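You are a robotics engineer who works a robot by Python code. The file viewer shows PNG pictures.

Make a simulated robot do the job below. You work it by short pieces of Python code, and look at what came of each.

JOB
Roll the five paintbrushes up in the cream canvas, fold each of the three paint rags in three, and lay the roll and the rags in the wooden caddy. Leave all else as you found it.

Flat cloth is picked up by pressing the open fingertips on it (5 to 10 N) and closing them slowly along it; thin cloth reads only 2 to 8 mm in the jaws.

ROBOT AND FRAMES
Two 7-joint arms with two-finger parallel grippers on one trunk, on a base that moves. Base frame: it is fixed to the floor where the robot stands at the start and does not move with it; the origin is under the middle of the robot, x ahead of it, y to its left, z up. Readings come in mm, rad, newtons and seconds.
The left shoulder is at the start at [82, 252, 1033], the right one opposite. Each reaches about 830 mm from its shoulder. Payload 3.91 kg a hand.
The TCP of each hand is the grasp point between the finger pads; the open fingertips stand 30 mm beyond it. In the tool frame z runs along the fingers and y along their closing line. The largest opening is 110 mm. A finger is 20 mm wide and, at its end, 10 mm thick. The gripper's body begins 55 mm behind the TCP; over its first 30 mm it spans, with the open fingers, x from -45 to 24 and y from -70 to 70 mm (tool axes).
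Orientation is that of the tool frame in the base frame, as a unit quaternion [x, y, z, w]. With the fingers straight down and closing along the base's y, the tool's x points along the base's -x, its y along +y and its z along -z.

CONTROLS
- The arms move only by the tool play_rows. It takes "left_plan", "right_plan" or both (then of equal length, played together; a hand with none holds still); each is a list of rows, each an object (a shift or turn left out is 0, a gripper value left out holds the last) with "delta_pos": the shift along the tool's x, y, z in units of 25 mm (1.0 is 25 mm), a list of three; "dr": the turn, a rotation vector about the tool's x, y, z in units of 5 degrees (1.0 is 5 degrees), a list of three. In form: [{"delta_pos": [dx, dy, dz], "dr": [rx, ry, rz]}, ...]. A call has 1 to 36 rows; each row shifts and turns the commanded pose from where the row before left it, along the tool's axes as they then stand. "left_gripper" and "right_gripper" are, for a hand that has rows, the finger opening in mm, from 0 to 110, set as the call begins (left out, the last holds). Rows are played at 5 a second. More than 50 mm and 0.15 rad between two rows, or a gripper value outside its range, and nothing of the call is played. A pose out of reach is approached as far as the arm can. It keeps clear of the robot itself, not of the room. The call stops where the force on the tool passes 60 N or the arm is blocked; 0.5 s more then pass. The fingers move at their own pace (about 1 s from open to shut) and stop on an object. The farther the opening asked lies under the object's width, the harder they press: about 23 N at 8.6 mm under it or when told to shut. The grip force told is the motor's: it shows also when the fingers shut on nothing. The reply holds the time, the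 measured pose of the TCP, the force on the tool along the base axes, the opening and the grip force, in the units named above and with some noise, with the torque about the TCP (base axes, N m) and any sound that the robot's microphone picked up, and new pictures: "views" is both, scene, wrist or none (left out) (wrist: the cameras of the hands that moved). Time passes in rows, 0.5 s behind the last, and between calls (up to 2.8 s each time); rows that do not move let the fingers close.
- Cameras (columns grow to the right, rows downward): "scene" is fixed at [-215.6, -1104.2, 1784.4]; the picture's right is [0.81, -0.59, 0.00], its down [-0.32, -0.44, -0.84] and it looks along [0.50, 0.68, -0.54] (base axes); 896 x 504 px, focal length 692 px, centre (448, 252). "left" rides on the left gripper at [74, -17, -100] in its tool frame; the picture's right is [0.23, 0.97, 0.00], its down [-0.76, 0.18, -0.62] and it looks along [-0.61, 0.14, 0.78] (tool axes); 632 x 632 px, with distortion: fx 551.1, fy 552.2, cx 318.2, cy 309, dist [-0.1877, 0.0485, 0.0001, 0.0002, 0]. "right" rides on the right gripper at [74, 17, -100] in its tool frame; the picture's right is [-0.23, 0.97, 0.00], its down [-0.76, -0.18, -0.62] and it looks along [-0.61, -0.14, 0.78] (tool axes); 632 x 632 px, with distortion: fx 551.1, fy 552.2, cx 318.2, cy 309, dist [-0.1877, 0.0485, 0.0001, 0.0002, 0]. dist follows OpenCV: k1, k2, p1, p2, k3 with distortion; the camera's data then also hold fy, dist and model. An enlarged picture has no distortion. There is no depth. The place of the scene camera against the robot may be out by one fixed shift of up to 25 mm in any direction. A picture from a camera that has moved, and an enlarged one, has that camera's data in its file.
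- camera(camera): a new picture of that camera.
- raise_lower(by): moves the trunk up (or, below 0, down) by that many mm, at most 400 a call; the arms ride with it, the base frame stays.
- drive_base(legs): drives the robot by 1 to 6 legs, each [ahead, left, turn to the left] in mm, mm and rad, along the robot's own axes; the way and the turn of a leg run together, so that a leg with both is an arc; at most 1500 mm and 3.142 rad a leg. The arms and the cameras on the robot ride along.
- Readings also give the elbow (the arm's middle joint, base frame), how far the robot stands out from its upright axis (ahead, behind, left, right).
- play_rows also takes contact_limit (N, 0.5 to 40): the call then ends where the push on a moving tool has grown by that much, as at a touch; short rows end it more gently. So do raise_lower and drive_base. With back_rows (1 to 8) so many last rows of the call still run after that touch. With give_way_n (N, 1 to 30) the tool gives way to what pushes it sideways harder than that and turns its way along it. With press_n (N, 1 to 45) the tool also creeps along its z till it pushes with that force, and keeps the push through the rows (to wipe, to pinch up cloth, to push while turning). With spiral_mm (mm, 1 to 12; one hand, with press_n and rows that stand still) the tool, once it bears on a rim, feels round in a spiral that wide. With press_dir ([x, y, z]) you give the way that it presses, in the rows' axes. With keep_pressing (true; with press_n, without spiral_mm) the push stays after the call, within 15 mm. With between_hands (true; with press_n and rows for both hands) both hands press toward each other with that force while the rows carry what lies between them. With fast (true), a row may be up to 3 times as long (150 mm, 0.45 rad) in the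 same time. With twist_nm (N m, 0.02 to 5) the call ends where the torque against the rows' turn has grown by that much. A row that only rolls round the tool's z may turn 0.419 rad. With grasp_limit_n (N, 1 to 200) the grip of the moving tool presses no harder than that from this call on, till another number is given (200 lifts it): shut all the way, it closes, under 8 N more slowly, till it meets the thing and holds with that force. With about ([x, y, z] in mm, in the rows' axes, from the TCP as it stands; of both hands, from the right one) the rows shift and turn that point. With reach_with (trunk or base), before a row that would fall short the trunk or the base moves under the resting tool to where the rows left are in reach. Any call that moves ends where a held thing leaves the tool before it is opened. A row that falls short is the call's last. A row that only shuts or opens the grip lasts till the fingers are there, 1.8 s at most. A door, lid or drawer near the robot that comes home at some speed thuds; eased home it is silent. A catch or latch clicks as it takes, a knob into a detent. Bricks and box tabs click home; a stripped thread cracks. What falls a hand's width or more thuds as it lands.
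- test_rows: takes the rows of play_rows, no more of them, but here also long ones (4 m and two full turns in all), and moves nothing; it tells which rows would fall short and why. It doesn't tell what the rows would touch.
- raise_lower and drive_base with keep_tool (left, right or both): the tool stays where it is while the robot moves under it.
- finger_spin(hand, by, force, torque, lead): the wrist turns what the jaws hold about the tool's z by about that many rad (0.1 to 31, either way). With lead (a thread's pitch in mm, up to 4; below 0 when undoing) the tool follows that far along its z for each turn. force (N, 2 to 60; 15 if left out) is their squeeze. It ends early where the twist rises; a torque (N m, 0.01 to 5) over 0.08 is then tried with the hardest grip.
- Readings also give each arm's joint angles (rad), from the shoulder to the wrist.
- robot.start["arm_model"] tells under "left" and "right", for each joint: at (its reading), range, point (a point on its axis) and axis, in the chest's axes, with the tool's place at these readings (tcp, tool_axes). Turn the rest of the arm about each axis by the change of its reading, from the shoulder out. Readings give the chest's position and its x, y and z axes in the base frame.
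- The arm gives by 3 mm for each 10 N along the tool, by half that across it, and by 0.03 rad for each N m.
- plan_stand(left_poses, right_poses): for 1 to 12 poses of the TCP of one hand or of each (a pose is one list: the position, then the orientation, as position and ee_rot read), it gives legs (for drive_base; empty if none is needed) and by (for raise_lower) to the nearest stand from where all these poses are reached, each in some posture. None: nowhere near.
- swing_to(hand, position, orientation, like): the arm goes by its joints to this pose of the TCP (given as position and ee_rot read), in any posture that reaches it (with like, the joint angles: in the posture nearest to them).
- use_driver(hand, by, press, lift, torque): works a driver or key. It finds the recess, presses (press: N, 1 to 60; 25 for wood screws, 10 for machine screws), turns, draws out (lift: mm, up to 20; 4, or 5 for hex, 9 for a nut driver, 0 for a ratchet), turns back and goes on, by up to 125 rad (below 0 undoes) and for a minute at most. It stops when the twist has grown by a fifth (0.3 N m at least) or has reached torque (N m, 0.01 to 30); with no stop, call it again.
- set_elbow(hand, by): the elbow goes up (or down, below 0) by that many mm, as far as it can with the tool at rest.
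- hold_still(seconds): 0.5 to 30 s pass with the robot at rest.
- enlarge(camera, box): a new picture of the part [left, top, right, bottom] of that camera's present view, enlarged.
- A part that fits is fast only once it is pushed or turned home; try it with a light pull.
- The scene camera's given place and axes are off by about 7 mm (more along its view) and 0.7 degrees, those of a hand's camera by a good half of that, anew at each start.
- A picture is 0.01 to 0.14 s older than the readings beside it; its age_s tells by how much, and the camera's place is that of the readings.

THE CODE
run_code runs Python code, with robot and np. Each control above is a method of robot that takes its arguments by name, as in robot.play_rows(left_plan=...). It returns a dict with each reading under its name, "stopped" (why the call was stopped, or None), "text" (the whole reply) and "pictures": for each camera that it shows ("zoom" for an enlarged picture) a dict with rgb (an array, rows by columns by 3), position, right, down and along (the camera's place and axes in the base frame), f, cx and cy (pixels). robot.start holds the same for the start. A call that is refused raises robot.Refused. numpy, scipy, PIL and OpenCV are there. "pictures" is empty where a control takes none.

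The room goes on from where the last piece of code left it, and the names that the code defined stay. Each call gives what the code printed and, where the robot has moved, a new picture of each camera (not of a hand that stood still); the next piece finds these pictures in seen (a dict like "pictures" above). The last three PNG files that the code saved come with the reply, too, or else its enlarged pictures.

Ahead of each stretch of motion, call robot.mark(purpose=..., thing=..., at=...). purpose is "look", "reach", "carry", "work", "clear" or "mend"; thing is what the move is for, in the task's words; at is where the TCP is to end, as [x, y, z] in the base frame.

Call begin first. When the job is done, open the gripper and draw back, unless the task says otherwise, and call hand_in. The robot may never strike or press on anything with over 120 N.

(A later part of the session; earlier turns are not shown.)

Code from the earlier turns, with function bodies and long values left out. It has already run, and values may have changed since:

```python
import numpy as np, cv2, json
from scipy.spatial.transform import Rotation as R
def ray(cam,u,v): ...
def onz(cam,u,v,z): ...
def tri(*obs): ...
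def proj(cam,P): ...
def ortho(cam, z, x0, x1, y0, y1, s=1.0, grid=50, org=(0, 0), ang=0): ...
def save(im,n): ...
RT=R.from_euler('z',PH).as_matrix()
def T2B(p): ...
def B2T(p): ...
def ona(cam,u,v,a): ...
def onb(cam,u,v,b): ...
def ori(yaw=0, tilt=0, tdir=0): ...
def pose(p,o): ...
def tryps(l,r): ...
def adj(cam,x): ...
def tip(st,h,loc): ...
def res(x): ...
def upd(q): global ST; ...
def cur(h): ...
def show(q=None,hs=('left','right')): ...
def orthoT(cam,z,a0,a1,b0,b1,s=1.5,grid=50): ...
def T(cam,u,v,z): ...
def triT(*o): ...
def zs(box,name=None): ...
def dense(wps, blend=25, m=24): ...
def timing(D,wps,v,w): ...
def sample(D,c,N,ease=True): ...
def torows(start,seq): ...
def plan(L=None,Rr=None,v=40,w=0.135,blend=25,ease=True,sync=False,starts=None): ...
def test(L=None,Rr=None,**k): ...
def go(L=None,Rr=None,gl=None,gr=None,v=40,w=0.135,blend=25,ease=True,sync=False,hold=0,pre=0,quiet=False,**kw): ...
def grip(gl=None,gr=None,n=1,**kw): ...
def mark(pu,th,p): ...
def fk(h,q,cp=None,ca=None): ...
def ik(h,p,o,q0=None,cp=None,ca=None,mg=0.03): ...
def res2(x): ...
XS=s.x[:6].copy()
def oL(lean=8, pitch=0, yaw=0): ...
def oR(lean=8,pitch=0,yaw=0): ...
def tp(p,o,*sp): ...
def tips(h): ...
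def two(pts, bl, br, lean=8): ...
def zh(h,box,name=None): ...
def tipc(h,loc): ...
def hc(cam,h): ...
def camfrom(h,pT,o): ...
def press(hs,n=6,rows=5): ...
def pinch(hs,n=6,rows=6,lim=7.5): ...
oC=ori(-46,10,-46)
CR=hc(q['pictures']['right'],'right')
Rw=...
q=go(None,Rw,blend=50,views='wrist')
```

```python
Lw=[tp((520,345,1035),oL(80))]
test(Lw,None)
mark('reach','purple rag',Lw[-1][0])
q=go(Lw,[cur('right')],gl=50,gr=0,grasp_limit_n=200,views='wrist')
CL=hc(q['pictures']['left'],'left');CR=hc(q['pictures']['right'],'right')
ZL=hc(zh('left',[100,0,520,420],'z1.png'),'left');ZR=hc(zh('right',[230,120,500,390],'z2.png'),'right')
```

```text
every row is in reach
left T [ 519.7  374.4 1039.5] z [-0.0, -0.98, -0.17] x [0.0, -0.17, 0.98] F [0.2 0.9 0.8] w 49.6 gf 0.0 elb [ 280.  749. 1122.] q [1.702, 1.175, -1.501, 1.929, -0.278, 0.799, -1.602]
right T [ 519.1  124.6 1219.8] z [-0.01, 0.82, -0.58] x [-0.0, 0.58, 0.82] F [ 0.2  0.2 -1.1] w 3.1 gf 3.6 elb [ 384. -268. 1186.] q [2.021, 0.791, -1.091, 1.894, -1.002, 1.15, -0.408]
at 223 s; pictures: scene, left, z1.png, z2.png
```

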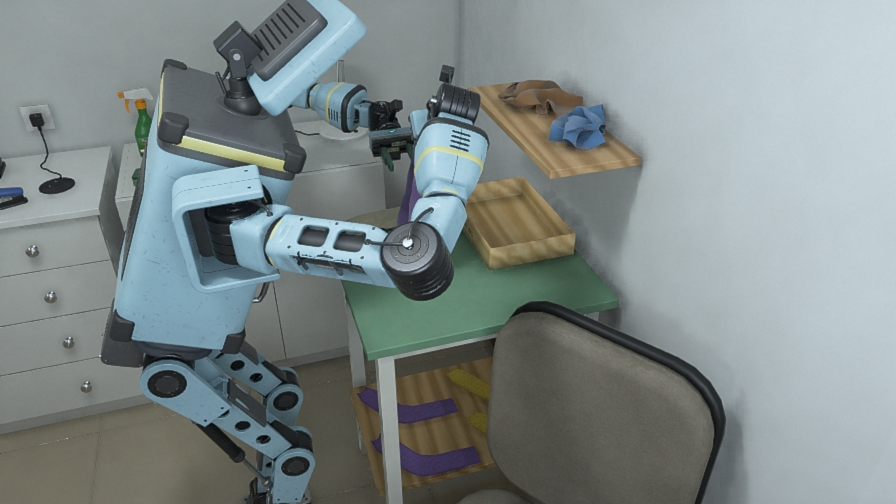

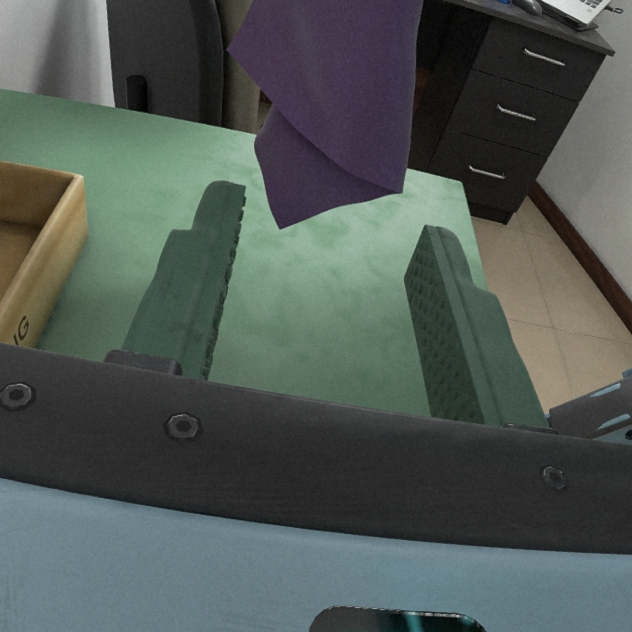

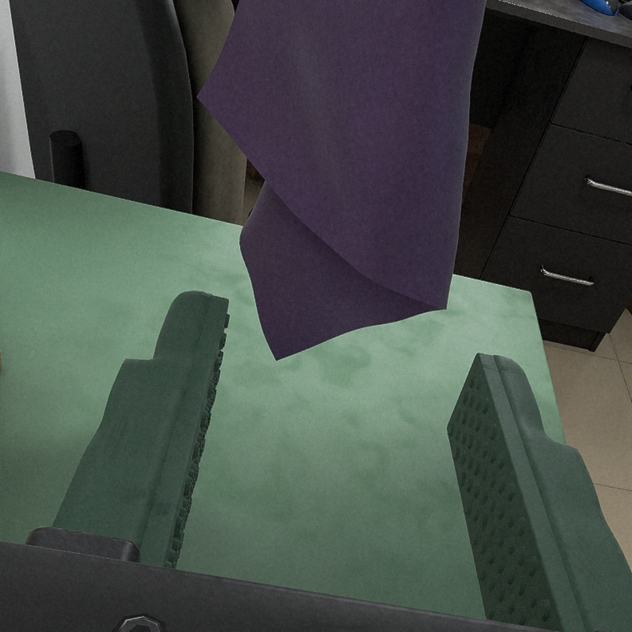

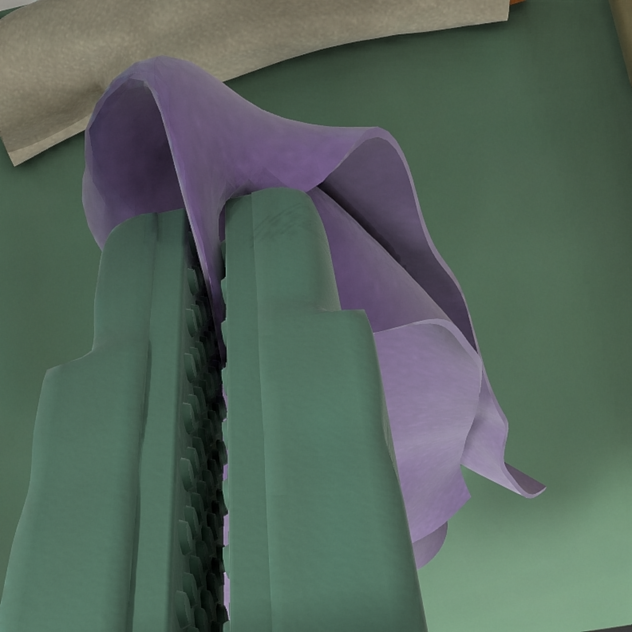

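```python
print('tips',tips('right'))
print('adj',triT((ZL,197,97),(ZR,546,488)))
print('adj2',triT((ZL,197,97),(ZR,470,497)))
print('bottom?',triT((ZL,276,360),(ZR,470,497)),triT((ZL,276,360),(ZR,546,488)),triT((ZL,276,360),(ZR,420,568)))
def epi(c1,uv,c2,zs_):
    o,d=ray(c1,*uv)
    for z in zs_:
        P=o+d*(z-o[2])/d[2];print(B2T(P).round(),proj(c2,P)[0].round())
epi(ZL,(197,97),ZR,[1000,980,960,940,920])
print();epi(ZL,(276,360),ZR,[920,900,880,860,840])
print();epi(ZL,(447,309),ZR,[940,920,900,880])
```

```text
tips [ 518.96  149.12 1202.51]
adj (array([574.6, 161.7, 997.8]), [0.7, 0.7])
adj2 (array([564.2, 163.6, 998.3]), [10.8, 10.8])
bottom? (array([542.1, 185.9, 899.4]), [16.5, 16.5]) (array([555. , 185.6, 903. ]), [29.6, 29.6]) (array([530.9, 166. , 881.1]), [6.2, 6.2])
[ 575.  167. 1000.] [546. 468.]
[580. 121. 980.] [594. 639.]
[586.  76. 960.] [642. 805.]
[592.  31. 940.] [688. 966.]
[597. -14. 920.] [ 733. 1123.]

[527. 212. 920.] [364. 423.]
[526. 189. 900.] [376. 502.]
[525. 165. 880.] [386. 576.]
[524. 141. 860.] [397. 646.]
[522. 118. 840.] [406. 713.]

[456. 178. 940.] [165. 540.]
[447. 149. 920.] [163. 639.]
[438. 119. 900.] [162. 733.]
[430.  89. 880.] [160. 822.]
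at 223 s; pictures: none, as the robot has not moved
```

```python
for tl,yw in ((35,-5),(42,-5),(50,-5)):
    test(None,[tp((505,150,1200),ori(yw,tl,90))])
Rw=[tp((505,150,1200),ori(-5,42,90))]
mark('work','purple rag',Rw[-1][0])
q=go(None,Rw,w=0.11,gr=0,grasp_limit_n=20,hold=3,views='wrist')
CR=hc(q['pictures']['right'],'right')
ZL=hc(zh('left',[100,0,520,420],'z1.png'),'left');ZR=hc(zh('right',[130,20,530,420],'z2.png'),'right')
```

```text
every row is in reach
every row is in reach
every row is in reach
right T [ 505.7  130.5 1221.7] z [0.0, 0.67, -0.74] x [-1.0, 0.07, 0.06] F [ 0.1  0.3 -0.8] w 2.7 gf 23.0 elb [ 411. -233. 1187.] q [2.018, 0.654, -0.96, 1.88, -1.157, 1.438, -1.7]
at 228 s; pictures: scene, right, z1.png, z2.png
```

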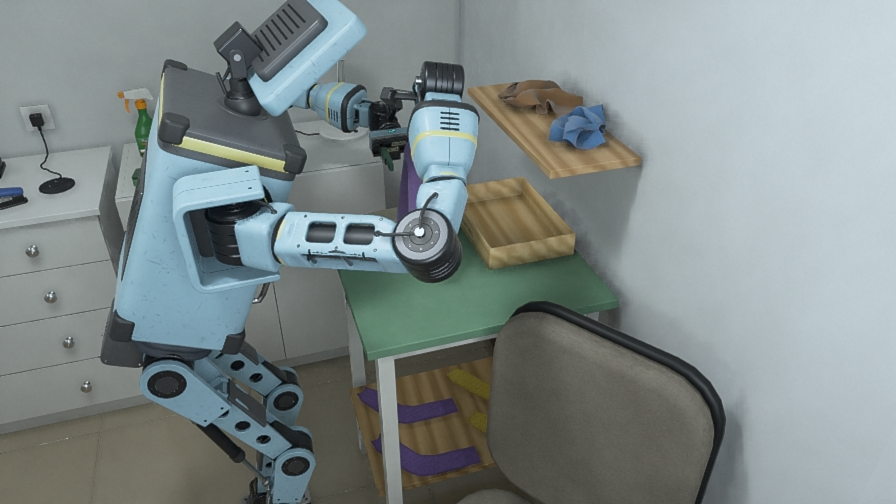

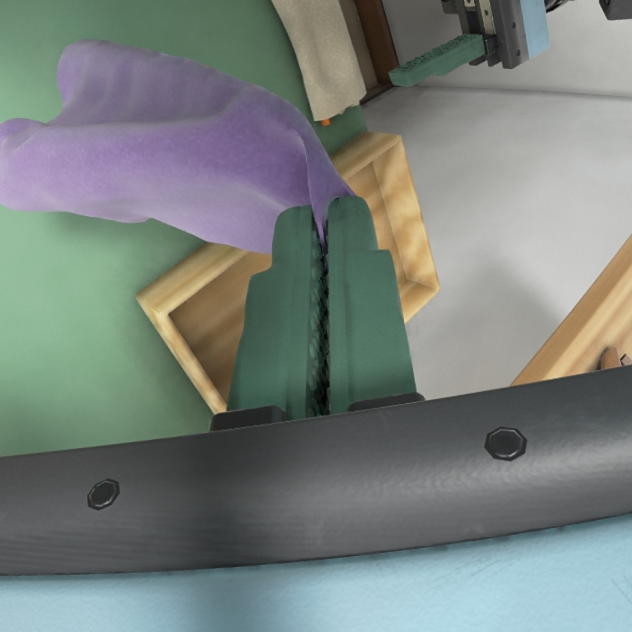

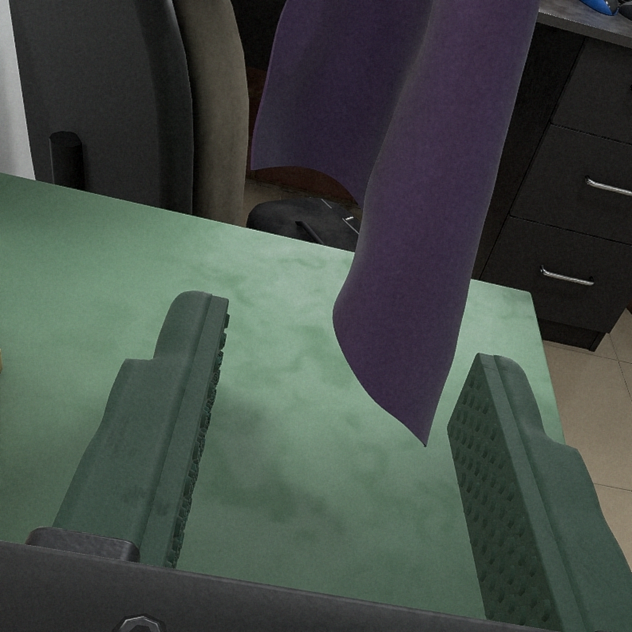

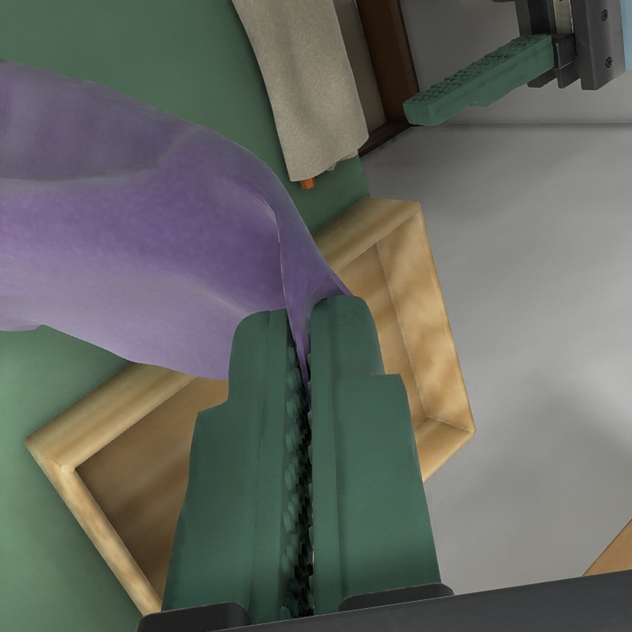

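```python
CL=hc(robot.camera(camera='left')['pictures']['left'],'left')
CR=hc(robot.camera(camera='right')['pictures']['right'],'right')
save(np.hstack([CL['rgb'],CR['rgb']]),'a.png')
S0=adj(robot.camera(camera='scene')['pictures']['scene'],XS)
save(S0['rgb'],'b.png')
print(proj(S0,T2B([505,150,1200])),proj(S0,T2B([505,150,900])))
show()
```

```text
[[420.53 135.76]] [[422.36 260.45]]
left T [ 519.8  374.4 1040.3] z [-0.0, -0.98, -0.18] x [-0.0, -0.18, 0.98] F [0.2 1.  0.5] w 49.6 gf 0.1 elb [ 280.  750. 1121.] q [1.707, 1.176, -1.499, 1.932, -0.279, 0.799, -1.597]
right T [ 505.7  130.5 1221.7] z [0.0, 0.67, -0.74] x [-1.0, 0.07, 0.06] F [ 0.1  0.3 -0.8] w 2.7 gf 23.0 elb [ 411. -233. 1187.] q [2.018, 0.654, -0.96, 1.88, -1.157, 1.438, -1.7]
at 229 s; pictures: a.png, b.png
```

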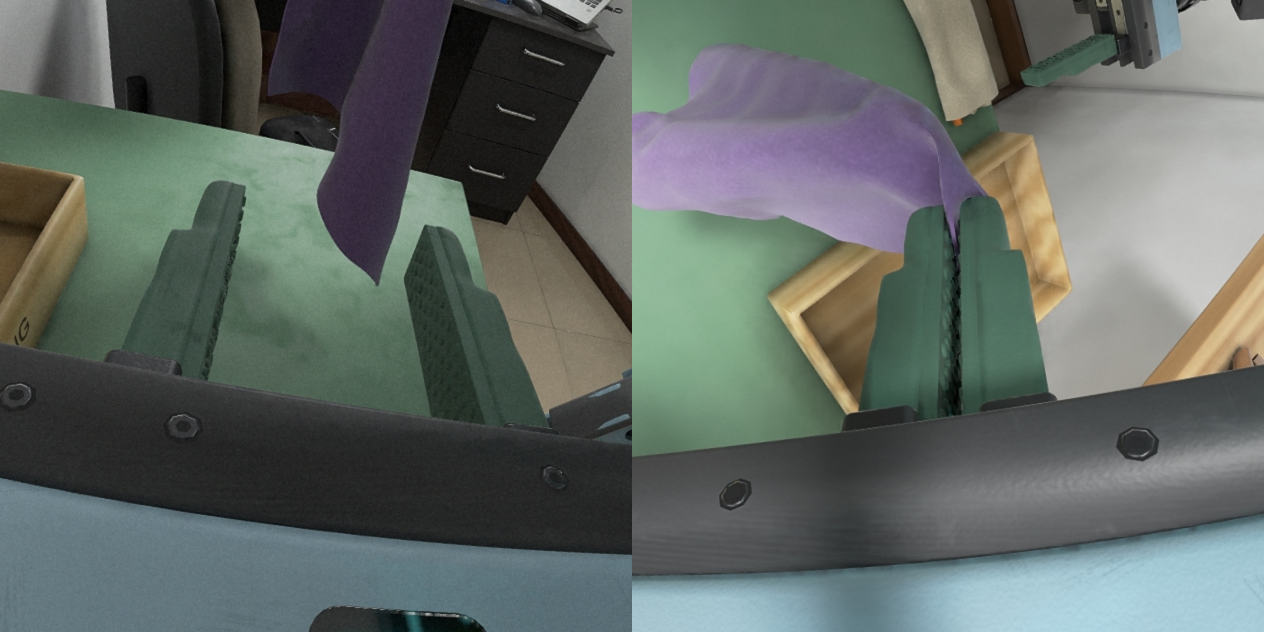

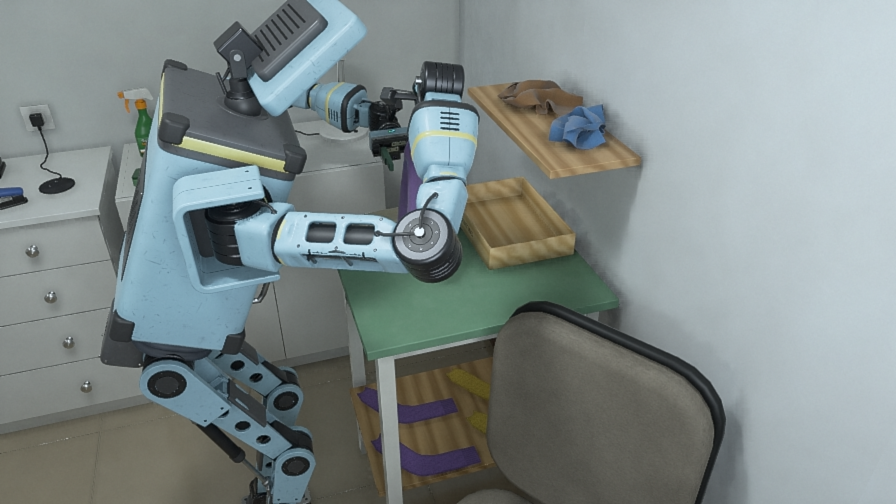

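```python
for uv in [(377,286),(270,95),(318,200)]:
    print(uv)
    o,d=ray(CL,*uv);oT=B2T(o);dT=B2T(d)
    for b in [260,230,200,170,140,110,80,50]:
        P=oT+dT*(b-oT[1])/dT[1]
        print('  ',P.round(),proj(CR,T2B(P))[0].round(),'dist tips',np.linalg.norm(P-tips('right')).round(),proj(S0,T2B(P))[0].round())
ZR=hc(zh('right',[0,0,360,360],'a.png'),'right')
ZL=hc(zh('left',[200,0,520,320],'b.png'),'left')
print(B2T(CL['position']),B2T(CR['position']))
```

```text
(377, 286)
   [474. 260. 937.] [178.  36.] dist tips 286.0 [396. 225.]
   [464. 230. 908.] [121.  45.] dist tips 305.0 [396. 242.]
   [455. 200. 879.] [66. 54.] dist tips 329.0 [395. 260.]
   [445. 170. 849.] [15. 64.] dist tips 356.0 [395. 279.]
   [435. 140. 820.] [-32.  74.] dist tips 386.0 [394. 297.]
   [426. 110. 791.] [-77.  83.] dist tips 418.0 [394. 316.]
   [416.  80. 762.] [-118.   93.] dist tips 452.0 [394. 335.]
   [406.  50. 733.] [-159.  101.] dist tips 487.0 [393. 354.]
(270, 95)
   [ 544.  260. 1028.] [291. 132.] dist tips 207.0 [425. 186.]
   [ 545.  230. 1012.] [242. 155.] dist tips 207.0 [429. 197.]
   [546. 200. 997.] [193. 178.] dist tips 213.0 [433. 210.]
   [547. 170. 981.] [145. 202.] dist tips 223.0 [438. 222.]
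   [548. 140. 966.] [ 98. 226.] dist tips 238.0 [442. 235.]
   [549. 110. 950.] [ 53. 249.] dist tips 256.0 [447. 247.]
   [550.  80. 935.] [ 10. 272.] dist tips 277.0 [451. 261.]
   [551.  50. 919.] [-30. 294.] dist tips 301.0 [456. 274.]
(318, 200)
   [515. 260. 982.] [235.  89.] dist tips 243.0 [413. 205.]
   [512. 230. 960.] [181. 105.] dist tips 252.0 [415. 220.]
   [508. 200. 938.] [129. 121.] dist tips 266.0 [417. 235.]
   [505. 170. 916.] [ 80. 138.] dist tips 284.0 [420. 250.]
   [501. 140. 894.] [ 33. 154.] dist tips 306.0 [422. 266.]
   [498. 110. 871.] [-11. 170.] dist tips 331.0 [425. 281.]
   [494.  80. 849.] [-53. 185.] dist tips 358.0 [427. 297.]
   [491.  50. 827.] [-92. 200.] dist tips 386.0 [430. 314.]
[ 538.28  459.66 1130.52] [ 432.9    80.63 1310.25]
at 229 s; pictures: a.png, b.png
```

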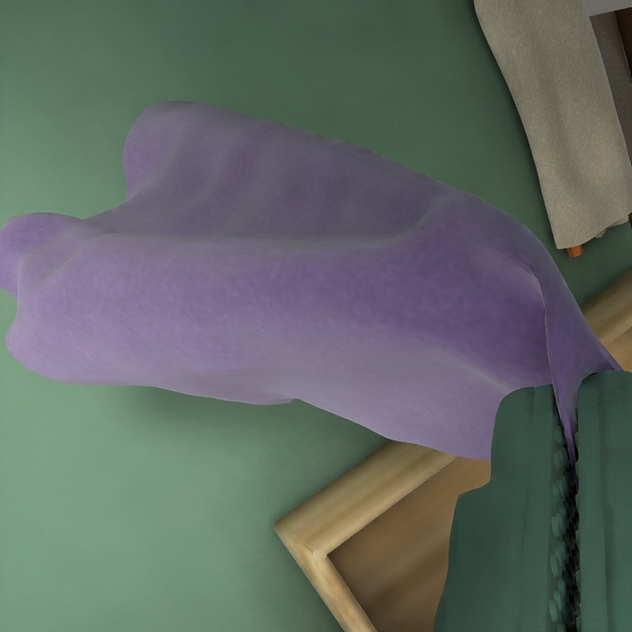

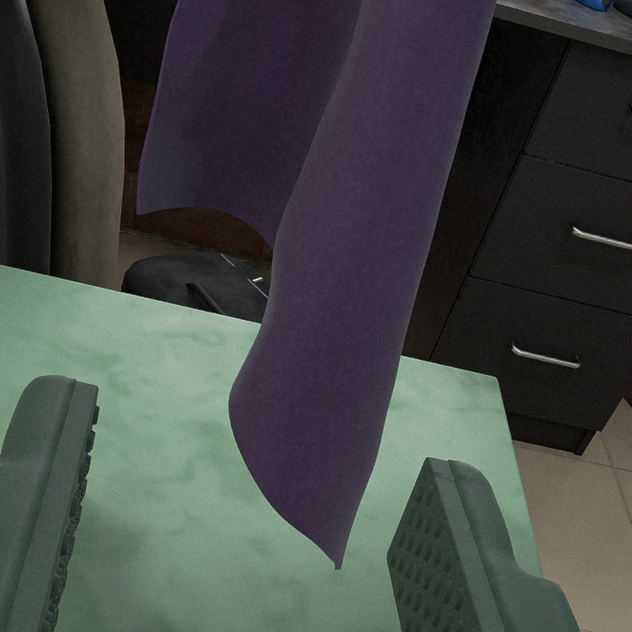

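```python
print([ (j['range']) for j in robot.start['arm_model']['right']['joints']] if 'joints' in robot.start['arm_model']['right'] else robot.start['arm_model']['right'].keys())
mark('reach','purple rag corner',[546,205,1005])
q=go(L=[(np.array([552,300,1036.]),oL(80,0,-8))],views='wrist',hold=1)
CL2=hc(q['pictures']['left'],'left')
ZL2=hc(zh('left',[120,0,520,400],'b.png'),'left')
o,d=ray(CL,270,95);oT=B2T(o);dT=B2T(d)
for b in [230,200,170,140,110]:
    P=oT+dT*(b-oT[1])/dT[1];print(P.round(),proj(ZL2,T2B(P))[0].round())
```

```text
dict_keys(['at', 'range', 'point', 'axis', 'slides', 'tcp', 'tool_axes'])
left T [ 551.3  299.2 1036.2] z [-0.14, -0.98, -0.17] x [-0.02, -0.17, 0.98] F [-0.1  1.1  0.5] w 49.6 gf 0.1 elb [ 356.  695. 1110.] q [1.761, 0.895, -1.534, 1.745, -0.298, 0.846, -1.573]
[ 545.  230. 1012.] [301. 330.]
[546. 200. 997.] [278. 306.]
[547. 170. 981.] [260. 287.]
[548. 140. 966.] [246. 273.]
[549. 110. 950.] [235. 261.]
at 231 s; pictures: scene, left, b.png
```

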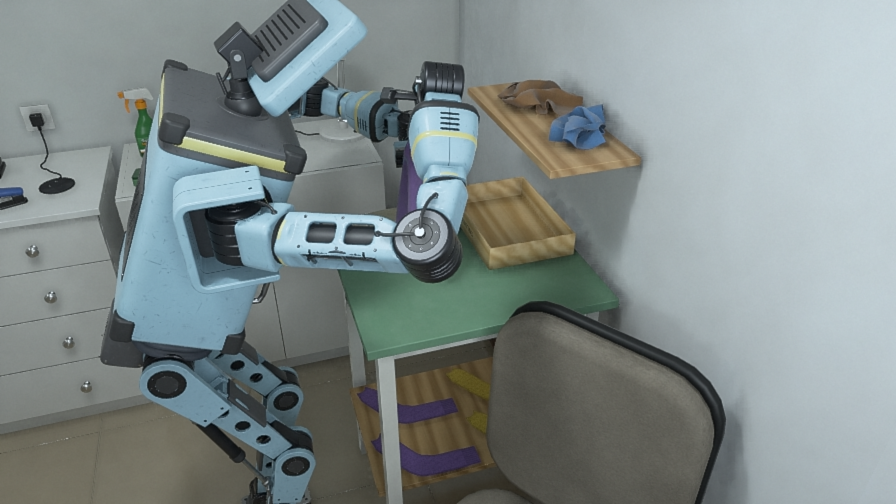

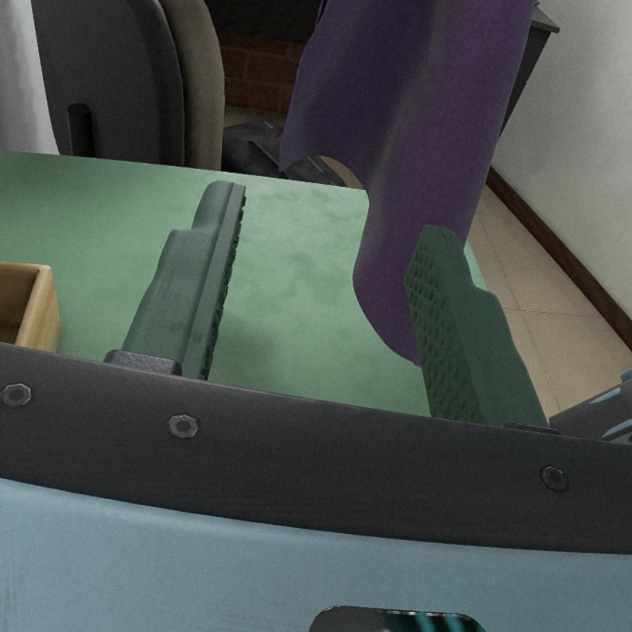

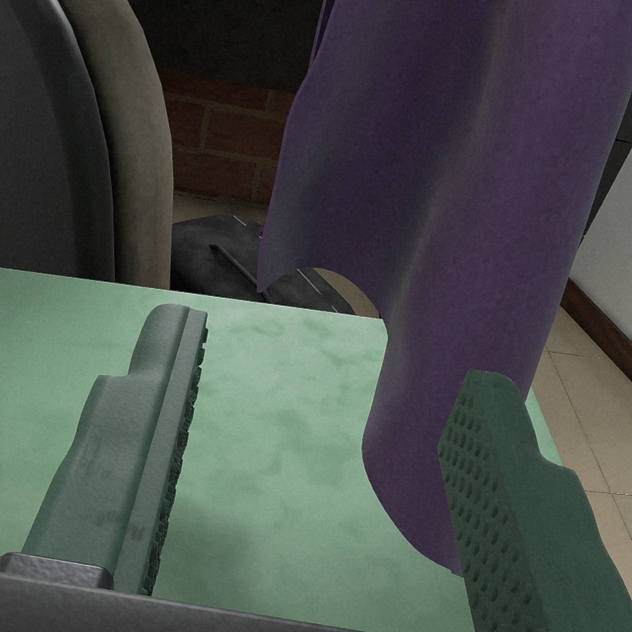

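```python
print(triT((CL,270,95),(ZL2,258,292)))
Z3=hc(zh('left',[240,0,440,200],'a.png'),'left')
CR=hc(robot.camera(camera='right')['pictures']['right'],'right')
ZR=hc(zh('right',[80,100,340,360],'b.png'),'right')
print(proj(ZR,T2B([547,173,983])))
print(robot.start['arm_model']['right']['range'])
```

```text
(array([547.4, 172.9, 982.2]), [0.7, 0.7])
[[184.83 254.5 ]]
[[-1.15192, 2.96706], [-0.40143, 2.56563], [-2.56563, 2.56563], [0.03491, 2.51327], [-2.86234, 2.86234], [-2.00713, 2.00713], [-3.00197, 3.00197]]
at 231 s; pictures: a.png, b.png
```

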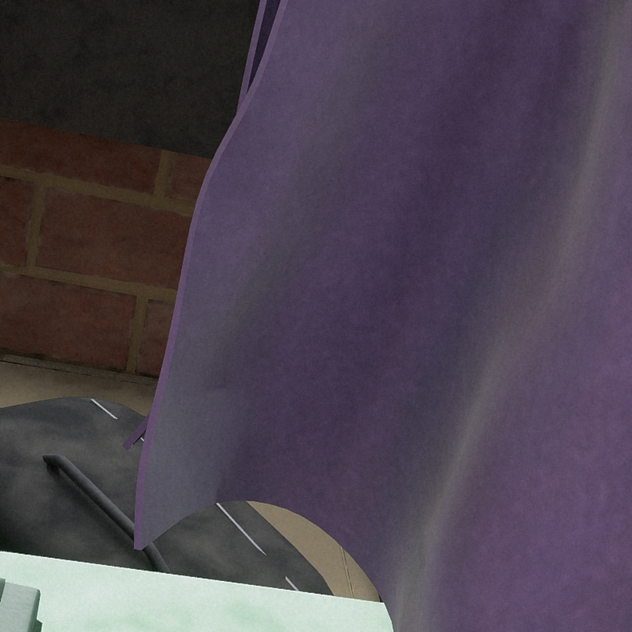

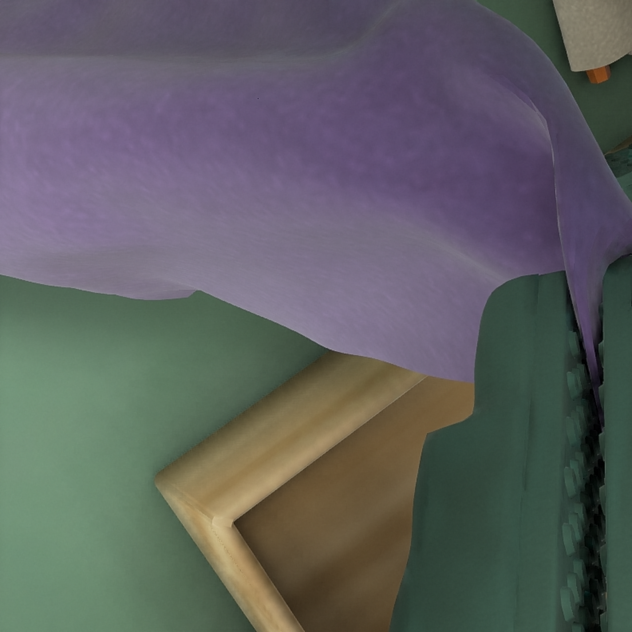

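```python
print('B',triT((Z3,125,446),(ZR,188,296)))
print('A',triT((CL,270,95),(Z3,138,548)))
# bottom edge of flap in first view
ZL=ZL
for uvz in [(218,503),(270,504),(330,535),(385,602)]:
    o,d=ray(Z3,*uvz);oT=B2T(o);dT=B2T(d)
    print(uvz,[ (b,(oT+dT*(b-oT[1])/dT[1]).round().tolist(),proj(ZL,T2B(oT+dT*(b-oT[1])/dT[1]))[0].round().tolist()) for b in (180,165,150,135)])
im=ZL['rgb'][130:300,110:320];save(cv2.resize(im,None,fx=4,fy=4,interpolation=cv2.INTER_CUBIC),'a.png')
```

```text
B (array([552.2, 164.9, 994.4]), [0.3, 0.3])
A (array([547.5, 171.2, 981.2]), [0.8, 0.8])
(218, 503) [(180, [539.0, 180.0, 996.0], [173.0, 186.0]), (165, [536.0, 165.0, 987.0], [182.0, 196.0]), (150, [533.0, 150.0, 977.0], [190.0, 205.0]), (135, [529.0, 135.0, 967.0], [197.0, 214.0])]
(270, 504) [(180, [531.0, 180.0, 997.0], [200.0, 188.0]), (165, [527.0, 165.0, 988.0], [210.0, 199.0]), (150, [524.0, 150.0, 978.0], [218.0, 208.0]), (135, [520.0, 135.0, 969.0], [225.0, 217.0])]
(330, 535) [(180, [521.0, 180.0, 994.0], [233.0, 210.0]), (165, [516.0, 165.0, 984.0], [242.0, 220.0]), (150, [512.0, 150.0, 974.0], [251.0, 230.0]), (135, [507.0, 135.0, 964.0], [259.0, 238.0])]
(385, 602) [(180, [509.0, 180.0, 983.0], [264.0, 253.0]), (165, [503.0, 165.0, 972.0], [274.0, 264.0]), (150, [498.0, 150.0, 961.0], [282.0, 274.0]), (135, [492.0, 135.0, 951.0], [290.0, 282.0])]
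at 231 s; pictures: a.png
```

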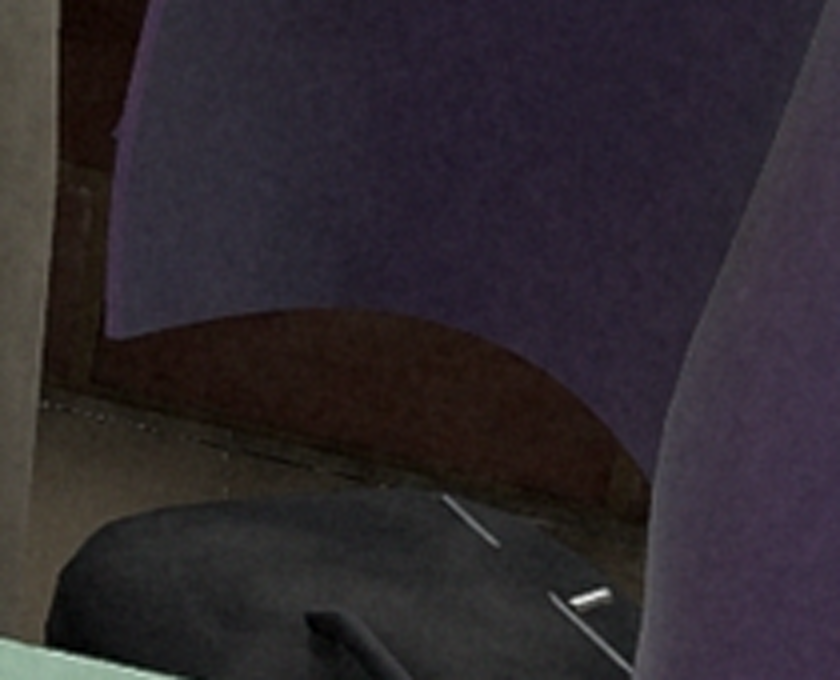

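```python
print('B left only',triT((Z3,125,446),(ZL,138.75,163.25)),'A',triT((Z3,138,548),(ZL,138,214.5)))
A=np.array([547.5,172,981.5])
oA=oL(80,0,-28);M=RT.T@oA.as_matrix();print(M.round(2))
tcpA=A-10*M[:,2]-1*M[:,0]
pre=tcpA-45*M[:,2]
test(L=[(pre,oA),(tcpA,oA)])
q=go(L=[(pre,oA)],gl=32,views='wrist',hold=1)
CL3=hc(q['pictures']['left'],'left')
Z4=hc(zh('left',[220,60,460,300],'b.png'),'left')
print(proj(Z4,T2B(A)),proj(Z4,T2B([552,165,994])))
```

```text
B left only (array([550.4, 154.9, 988.4]), [0.3, 0.3]) A (array([547.7, 170.9, 980.6]), [0.2, 0.2])
[[-0.08 -0.88 -0.46]
 [-0.15  0.47 -0.87]
 [ 0.98 -0.   -0.17]]
every row is in reach
left T [572.9 220.3 990. ] z [-0.46, -0.87, -0.17] x [-0.08, -0.15, 0.99] F [-0.1  0.6  0.6] w 31.6 gf 0.0 elb [ 429.  580. 1084.] q [1.735, 0.476, -1.574, 1.257, -0.302, 1.241, -1.709]
[[283.08 355.59]] [[248.19 235.02]]
at 233 s; pictures: scene, left, b.png
```

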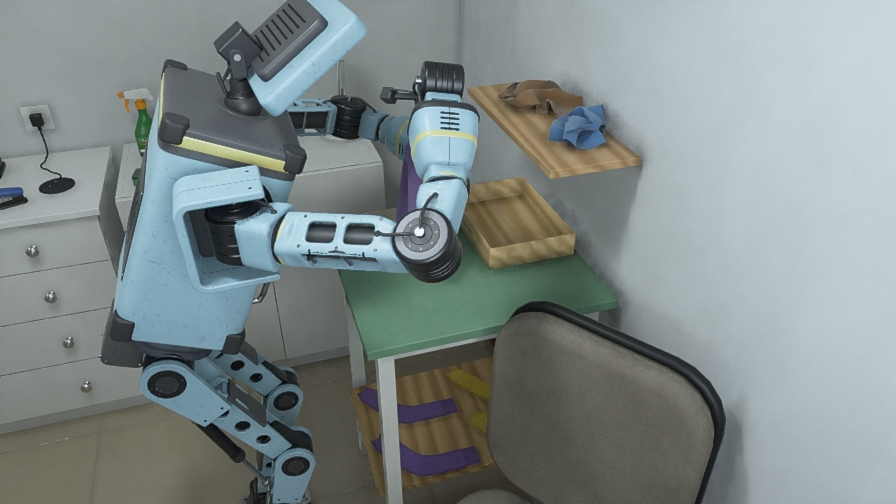

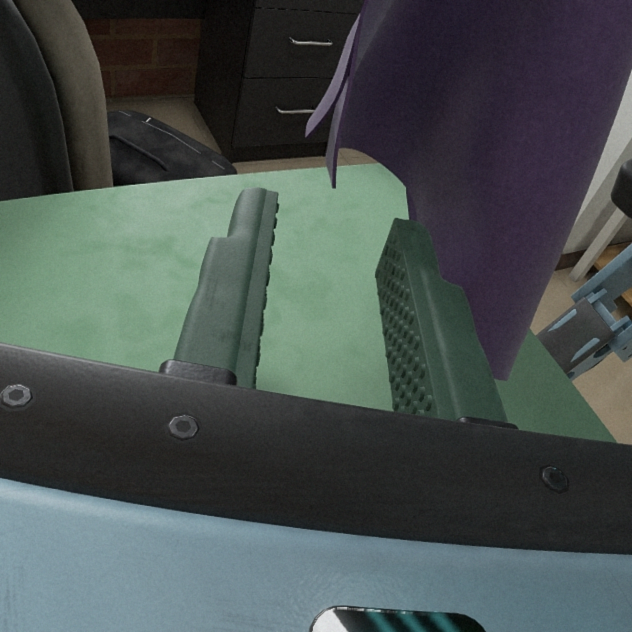

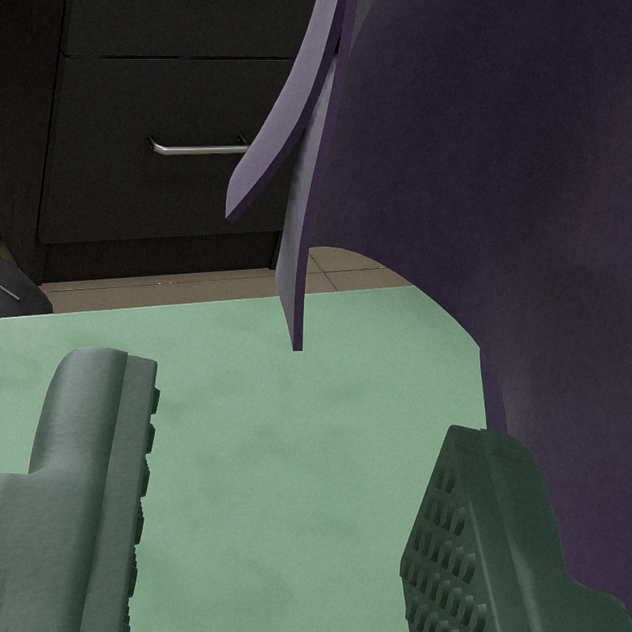

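```python
A,r=triT((Z3,138,548),(ZL,138,214.5),(Z4,297,350));print(A,r)
Bc,r=triT((Z3,125,446),(ZL,138.75,163.25),(Z4,229,220));print(Bc,r)
print(triT((Z3,138,548),(Z4,297,350)),triT((Z3,125,446),(Z4,229,220)))
p,o=cur('left');M=RT.T@o.as_matrix()
print('A tool',(A-p)@M,'B tool',(Bc-p)@M)
# check camera-to-finger: project finger tip corners
for y in (-15.8,15.8):
  for x in (-10,10):
    print(x,y,proj(Z4,T2B(p+M@np.array([x,y,30.])))[0].round())
```

```text
[547.8 174.5 983.2] [0.8, 0.6, 0.9]
[550.4 157.4 990.1] [0.6, 0.4, 0.7]
(array([548.7, 176.1, 984.8]), [0.7, 0.7]) (array([551.1, 158.8, 991.2]), [0.6, 0.6])
A tool [ 2.19  0.54 52.64] B tool [11.35 -9.81 65.12]
-10 -15.8 [126. 517.]
10 -15.8 [158. 355.]
-10 15.8 [400. 571.]
10 15.8 [454. 418.]
at 233 s; pictures: none, as the robot has not moved
```

```python
p,o=cur('left');M=RT.T@o.as_matrix()
tgt=p+M@np.array([1.5,1.0,36.5])
mark('reach','purple rag corner',tgt)
q=go(L=[(tgt,o)],v=20,quiet=True)
q=grip(gl=0,n=4,grasp_limit_n=20,views='wrist')
Z4=hc(zh('left',[220,60,460,300],'b.png'),'left')
```

```text
left T [555.  188.9 985. ] z [-0.46, -0.87, -0.17] x [-0.08, -0.15, 0.99] F [0.2 1.  0.7] w 1.7 gf 23.4 elb [ 432.  570. 1078.] q [1.717, 0.447, -1.573, 1.325, -0.323, 1.147, -1.688]
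at 235 s; pictures: scene, left, b.png
```

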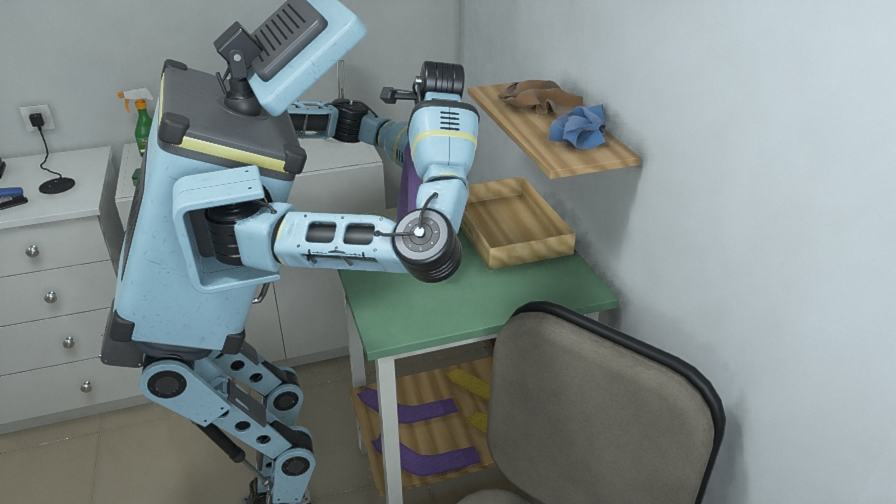

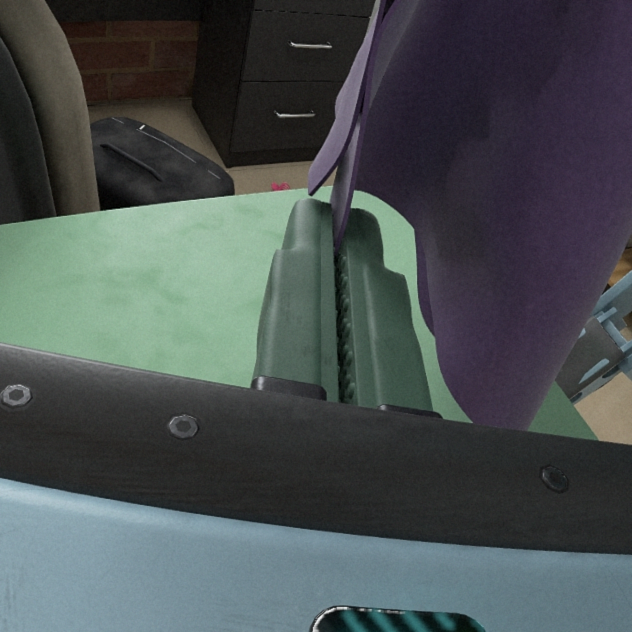

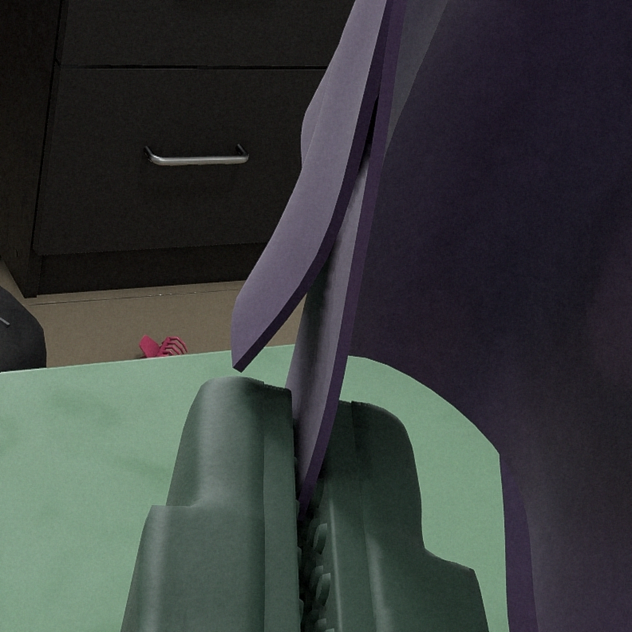

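```python
from scipy.spatial.transform import Slerp
def spread(cend,half,leanE=13,n=6,hs=None):
    tl,tr=tips('left'),tips('right');ol,orr=cur('left')[1],cur('right')[1]
    c0=(tl+tr)/2;d0=(tl-tr)/2;h0=np.linalg.norm(d0);u0=d0/h0;u1=np.array([0,1.,0])
    ang=np.arccos(u0@u1)
    sl=Slerp([0,1],R.concatenate([ol,oL(leanE)]));sr=Slerp([0,1],R.concatenate([orr,oR(leanE)]))
    L=[];Rr=[]
    for t in np.linspace(0,1,n+1)[1:]:
        u=(np.sin((1-t)*ang)*u0+np.sin(t*ang)*u1)/np.sin(ang)
        c=c0+(np.array(cend,float)-c0)*t;h=h0+(half-h0)*min(1,t*2)
        L.append(tp(c+u*h+[0,0,-2.5*t],sl(t)));Rr.append(tp(c-u*h+[0,0,2.5*t],sr(t)))
    return L,Rr
print(np.linalg.norm(tips('left')-tips('right')))
L,Rr=spread([455,265,1112],107)
test(L,Rr,sync=True)
```

```text
223.55973154108918
every row is in reach
at 235 s; pictures: scene
```

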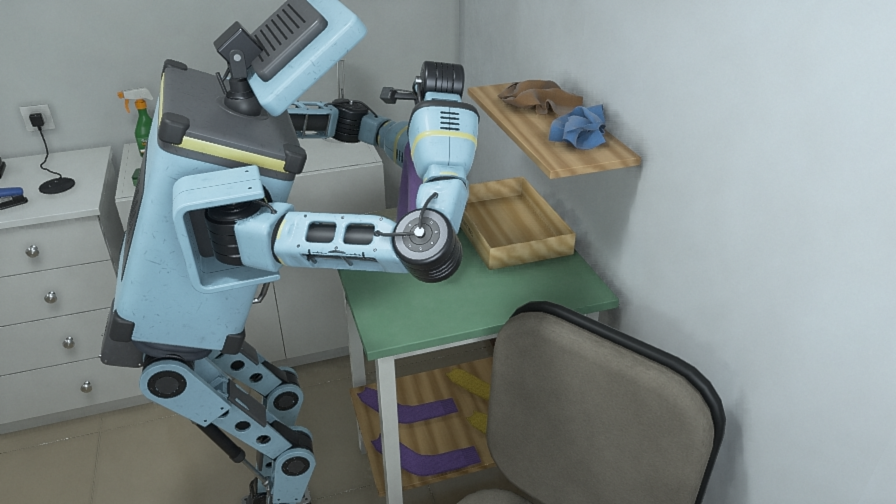

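```python
mark('work','purple rag: spread by its top edge',L[-1][0])
q=go(L,Rr,sync=True,v=30,w=0.11,hold=3,views='wrist')
CL=hc(q['pictures']['left'],'left');CR=hc(q['pictures']['right'],'right')
print(tips('left'),tips('right'))
```

```text
left T [ 454.7  378.5 1138.3] z [0.0, -0.22, -0.97] x [-0.0, -0.97, 0.22] F [-0.   0.4  0. ] w 1.7 gf 23.0 elb [ 316.  697. 1299.] q [2.655, 0.899, -1.808, 2.133, -0.995, 1.395, -0.387]
right T [ 455.   150.8 1143.6] z [0.01, 0.22, -0.97] x [0.0, 0.97, 0.22] F [ 0.2  0.1 -0.4] w 2.7 gf 22.5 elb [ 423. -189. 1252.] q [2.269, 0.517, -1.346, 2.004, -1.196, 1.562, -0.012]
[ 454.88  371.81 1109.06] [ 455.12  157.51 1114.36]
at 239 s; pictures: scene, right, left
```

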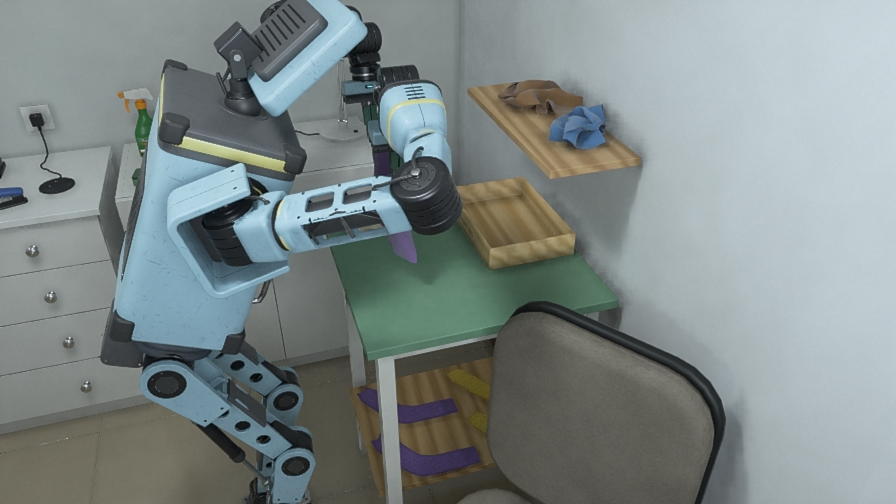

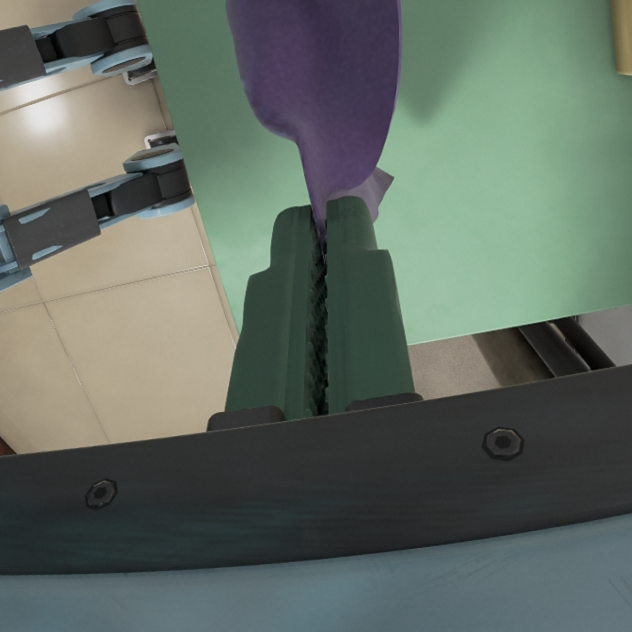

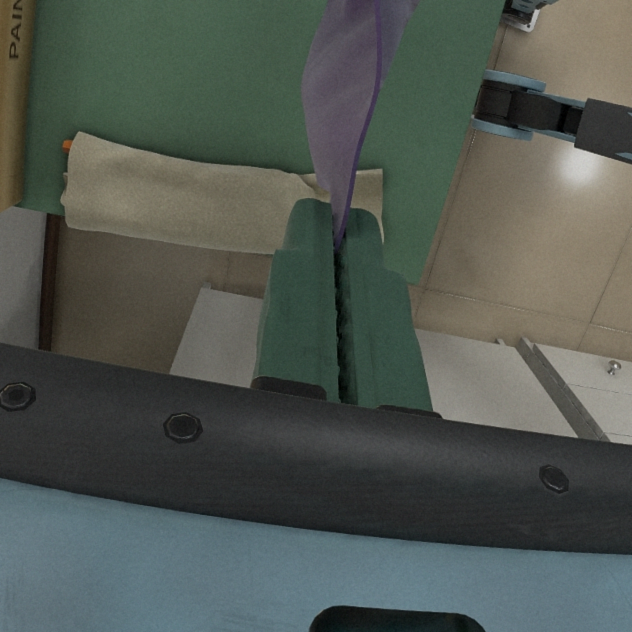

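```python
ZR=hc(zh('right',[180,0,460,280],'a.png'),'right')
ZL=hc(zh('left',[220,0,500,280],'b.png'),'left')
ZS=zs([330,130,490,280],'c.png')
```

```text
at 239 s; pictures: a.png, b.png, c.png
```

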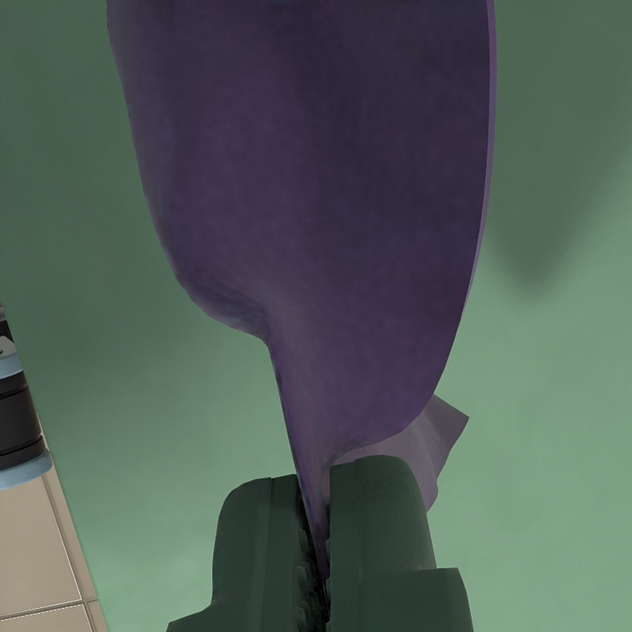

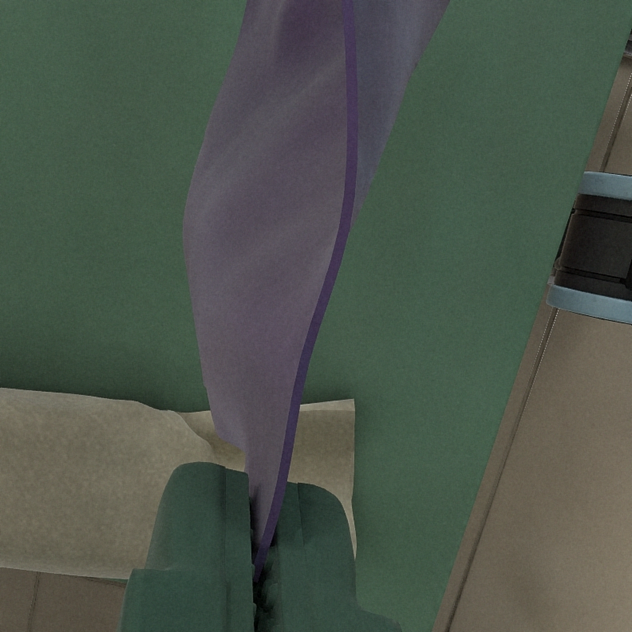

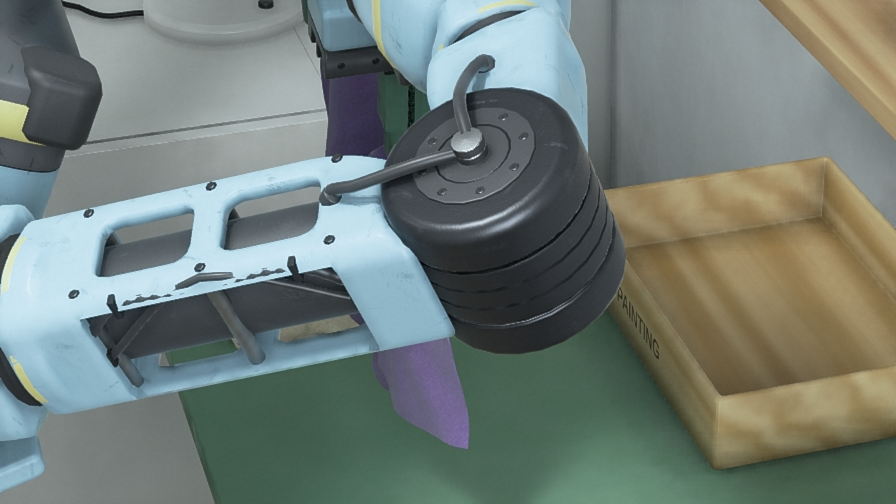

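```python
print(triT((ZS,468,448),(ZR,468,417)))
def oRy(lean,pitch,spin): return oR(lean,pitch)*R.from_euler('z',-spin,degrees=True)
print((RT.T@oRy(13,0,90).as_matrix()).round(2))
for spin in (100,120,135,150,165):
    print('spin',spin)
    Rr=[tp((455,155,1114),oRy(13,0,spin)),tp((500,150,1040),oRy(13,0,spin)),tp((660,150,930),oRy(13,0,spin)),tp((620,150,900),oRy(13,25,spin)),tp((570,150,848),oRy(13,45,spin))]
    test(None,Rr)
```

```text
(array([482.3, 122.6, 914.2]), [0.2, 0.2])
[[-1.    0.    0.  ]
 [ 0.    0.97  0.22]
 [-0.    0.22 -0.97]]
spin 100
every row is in reach
spin 120
every row is in reach
spin 135
every row is in reach
spin 150
right hand would fall short: row 26, 27, 28 (row 26: joint 7 at its end (1 is at the shoulder); short by 21.0 mm and 0.0 rad; another posture of the arm reaches the last pose; with reach_with the robot looks for a place from which the rows are in reach)
spin 165
right hand would fall short: row 25, 26, 27, 28, 29, 34, 35 (row 25: joint 7 at its end (1 is at the shoulder); short by 30.0 mm and 0.017 rad; another posture of the arm reaches the last pose; with reach_with the robot looks for a place from which the rows are in reach)
at 239 s; pictures: scene
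```

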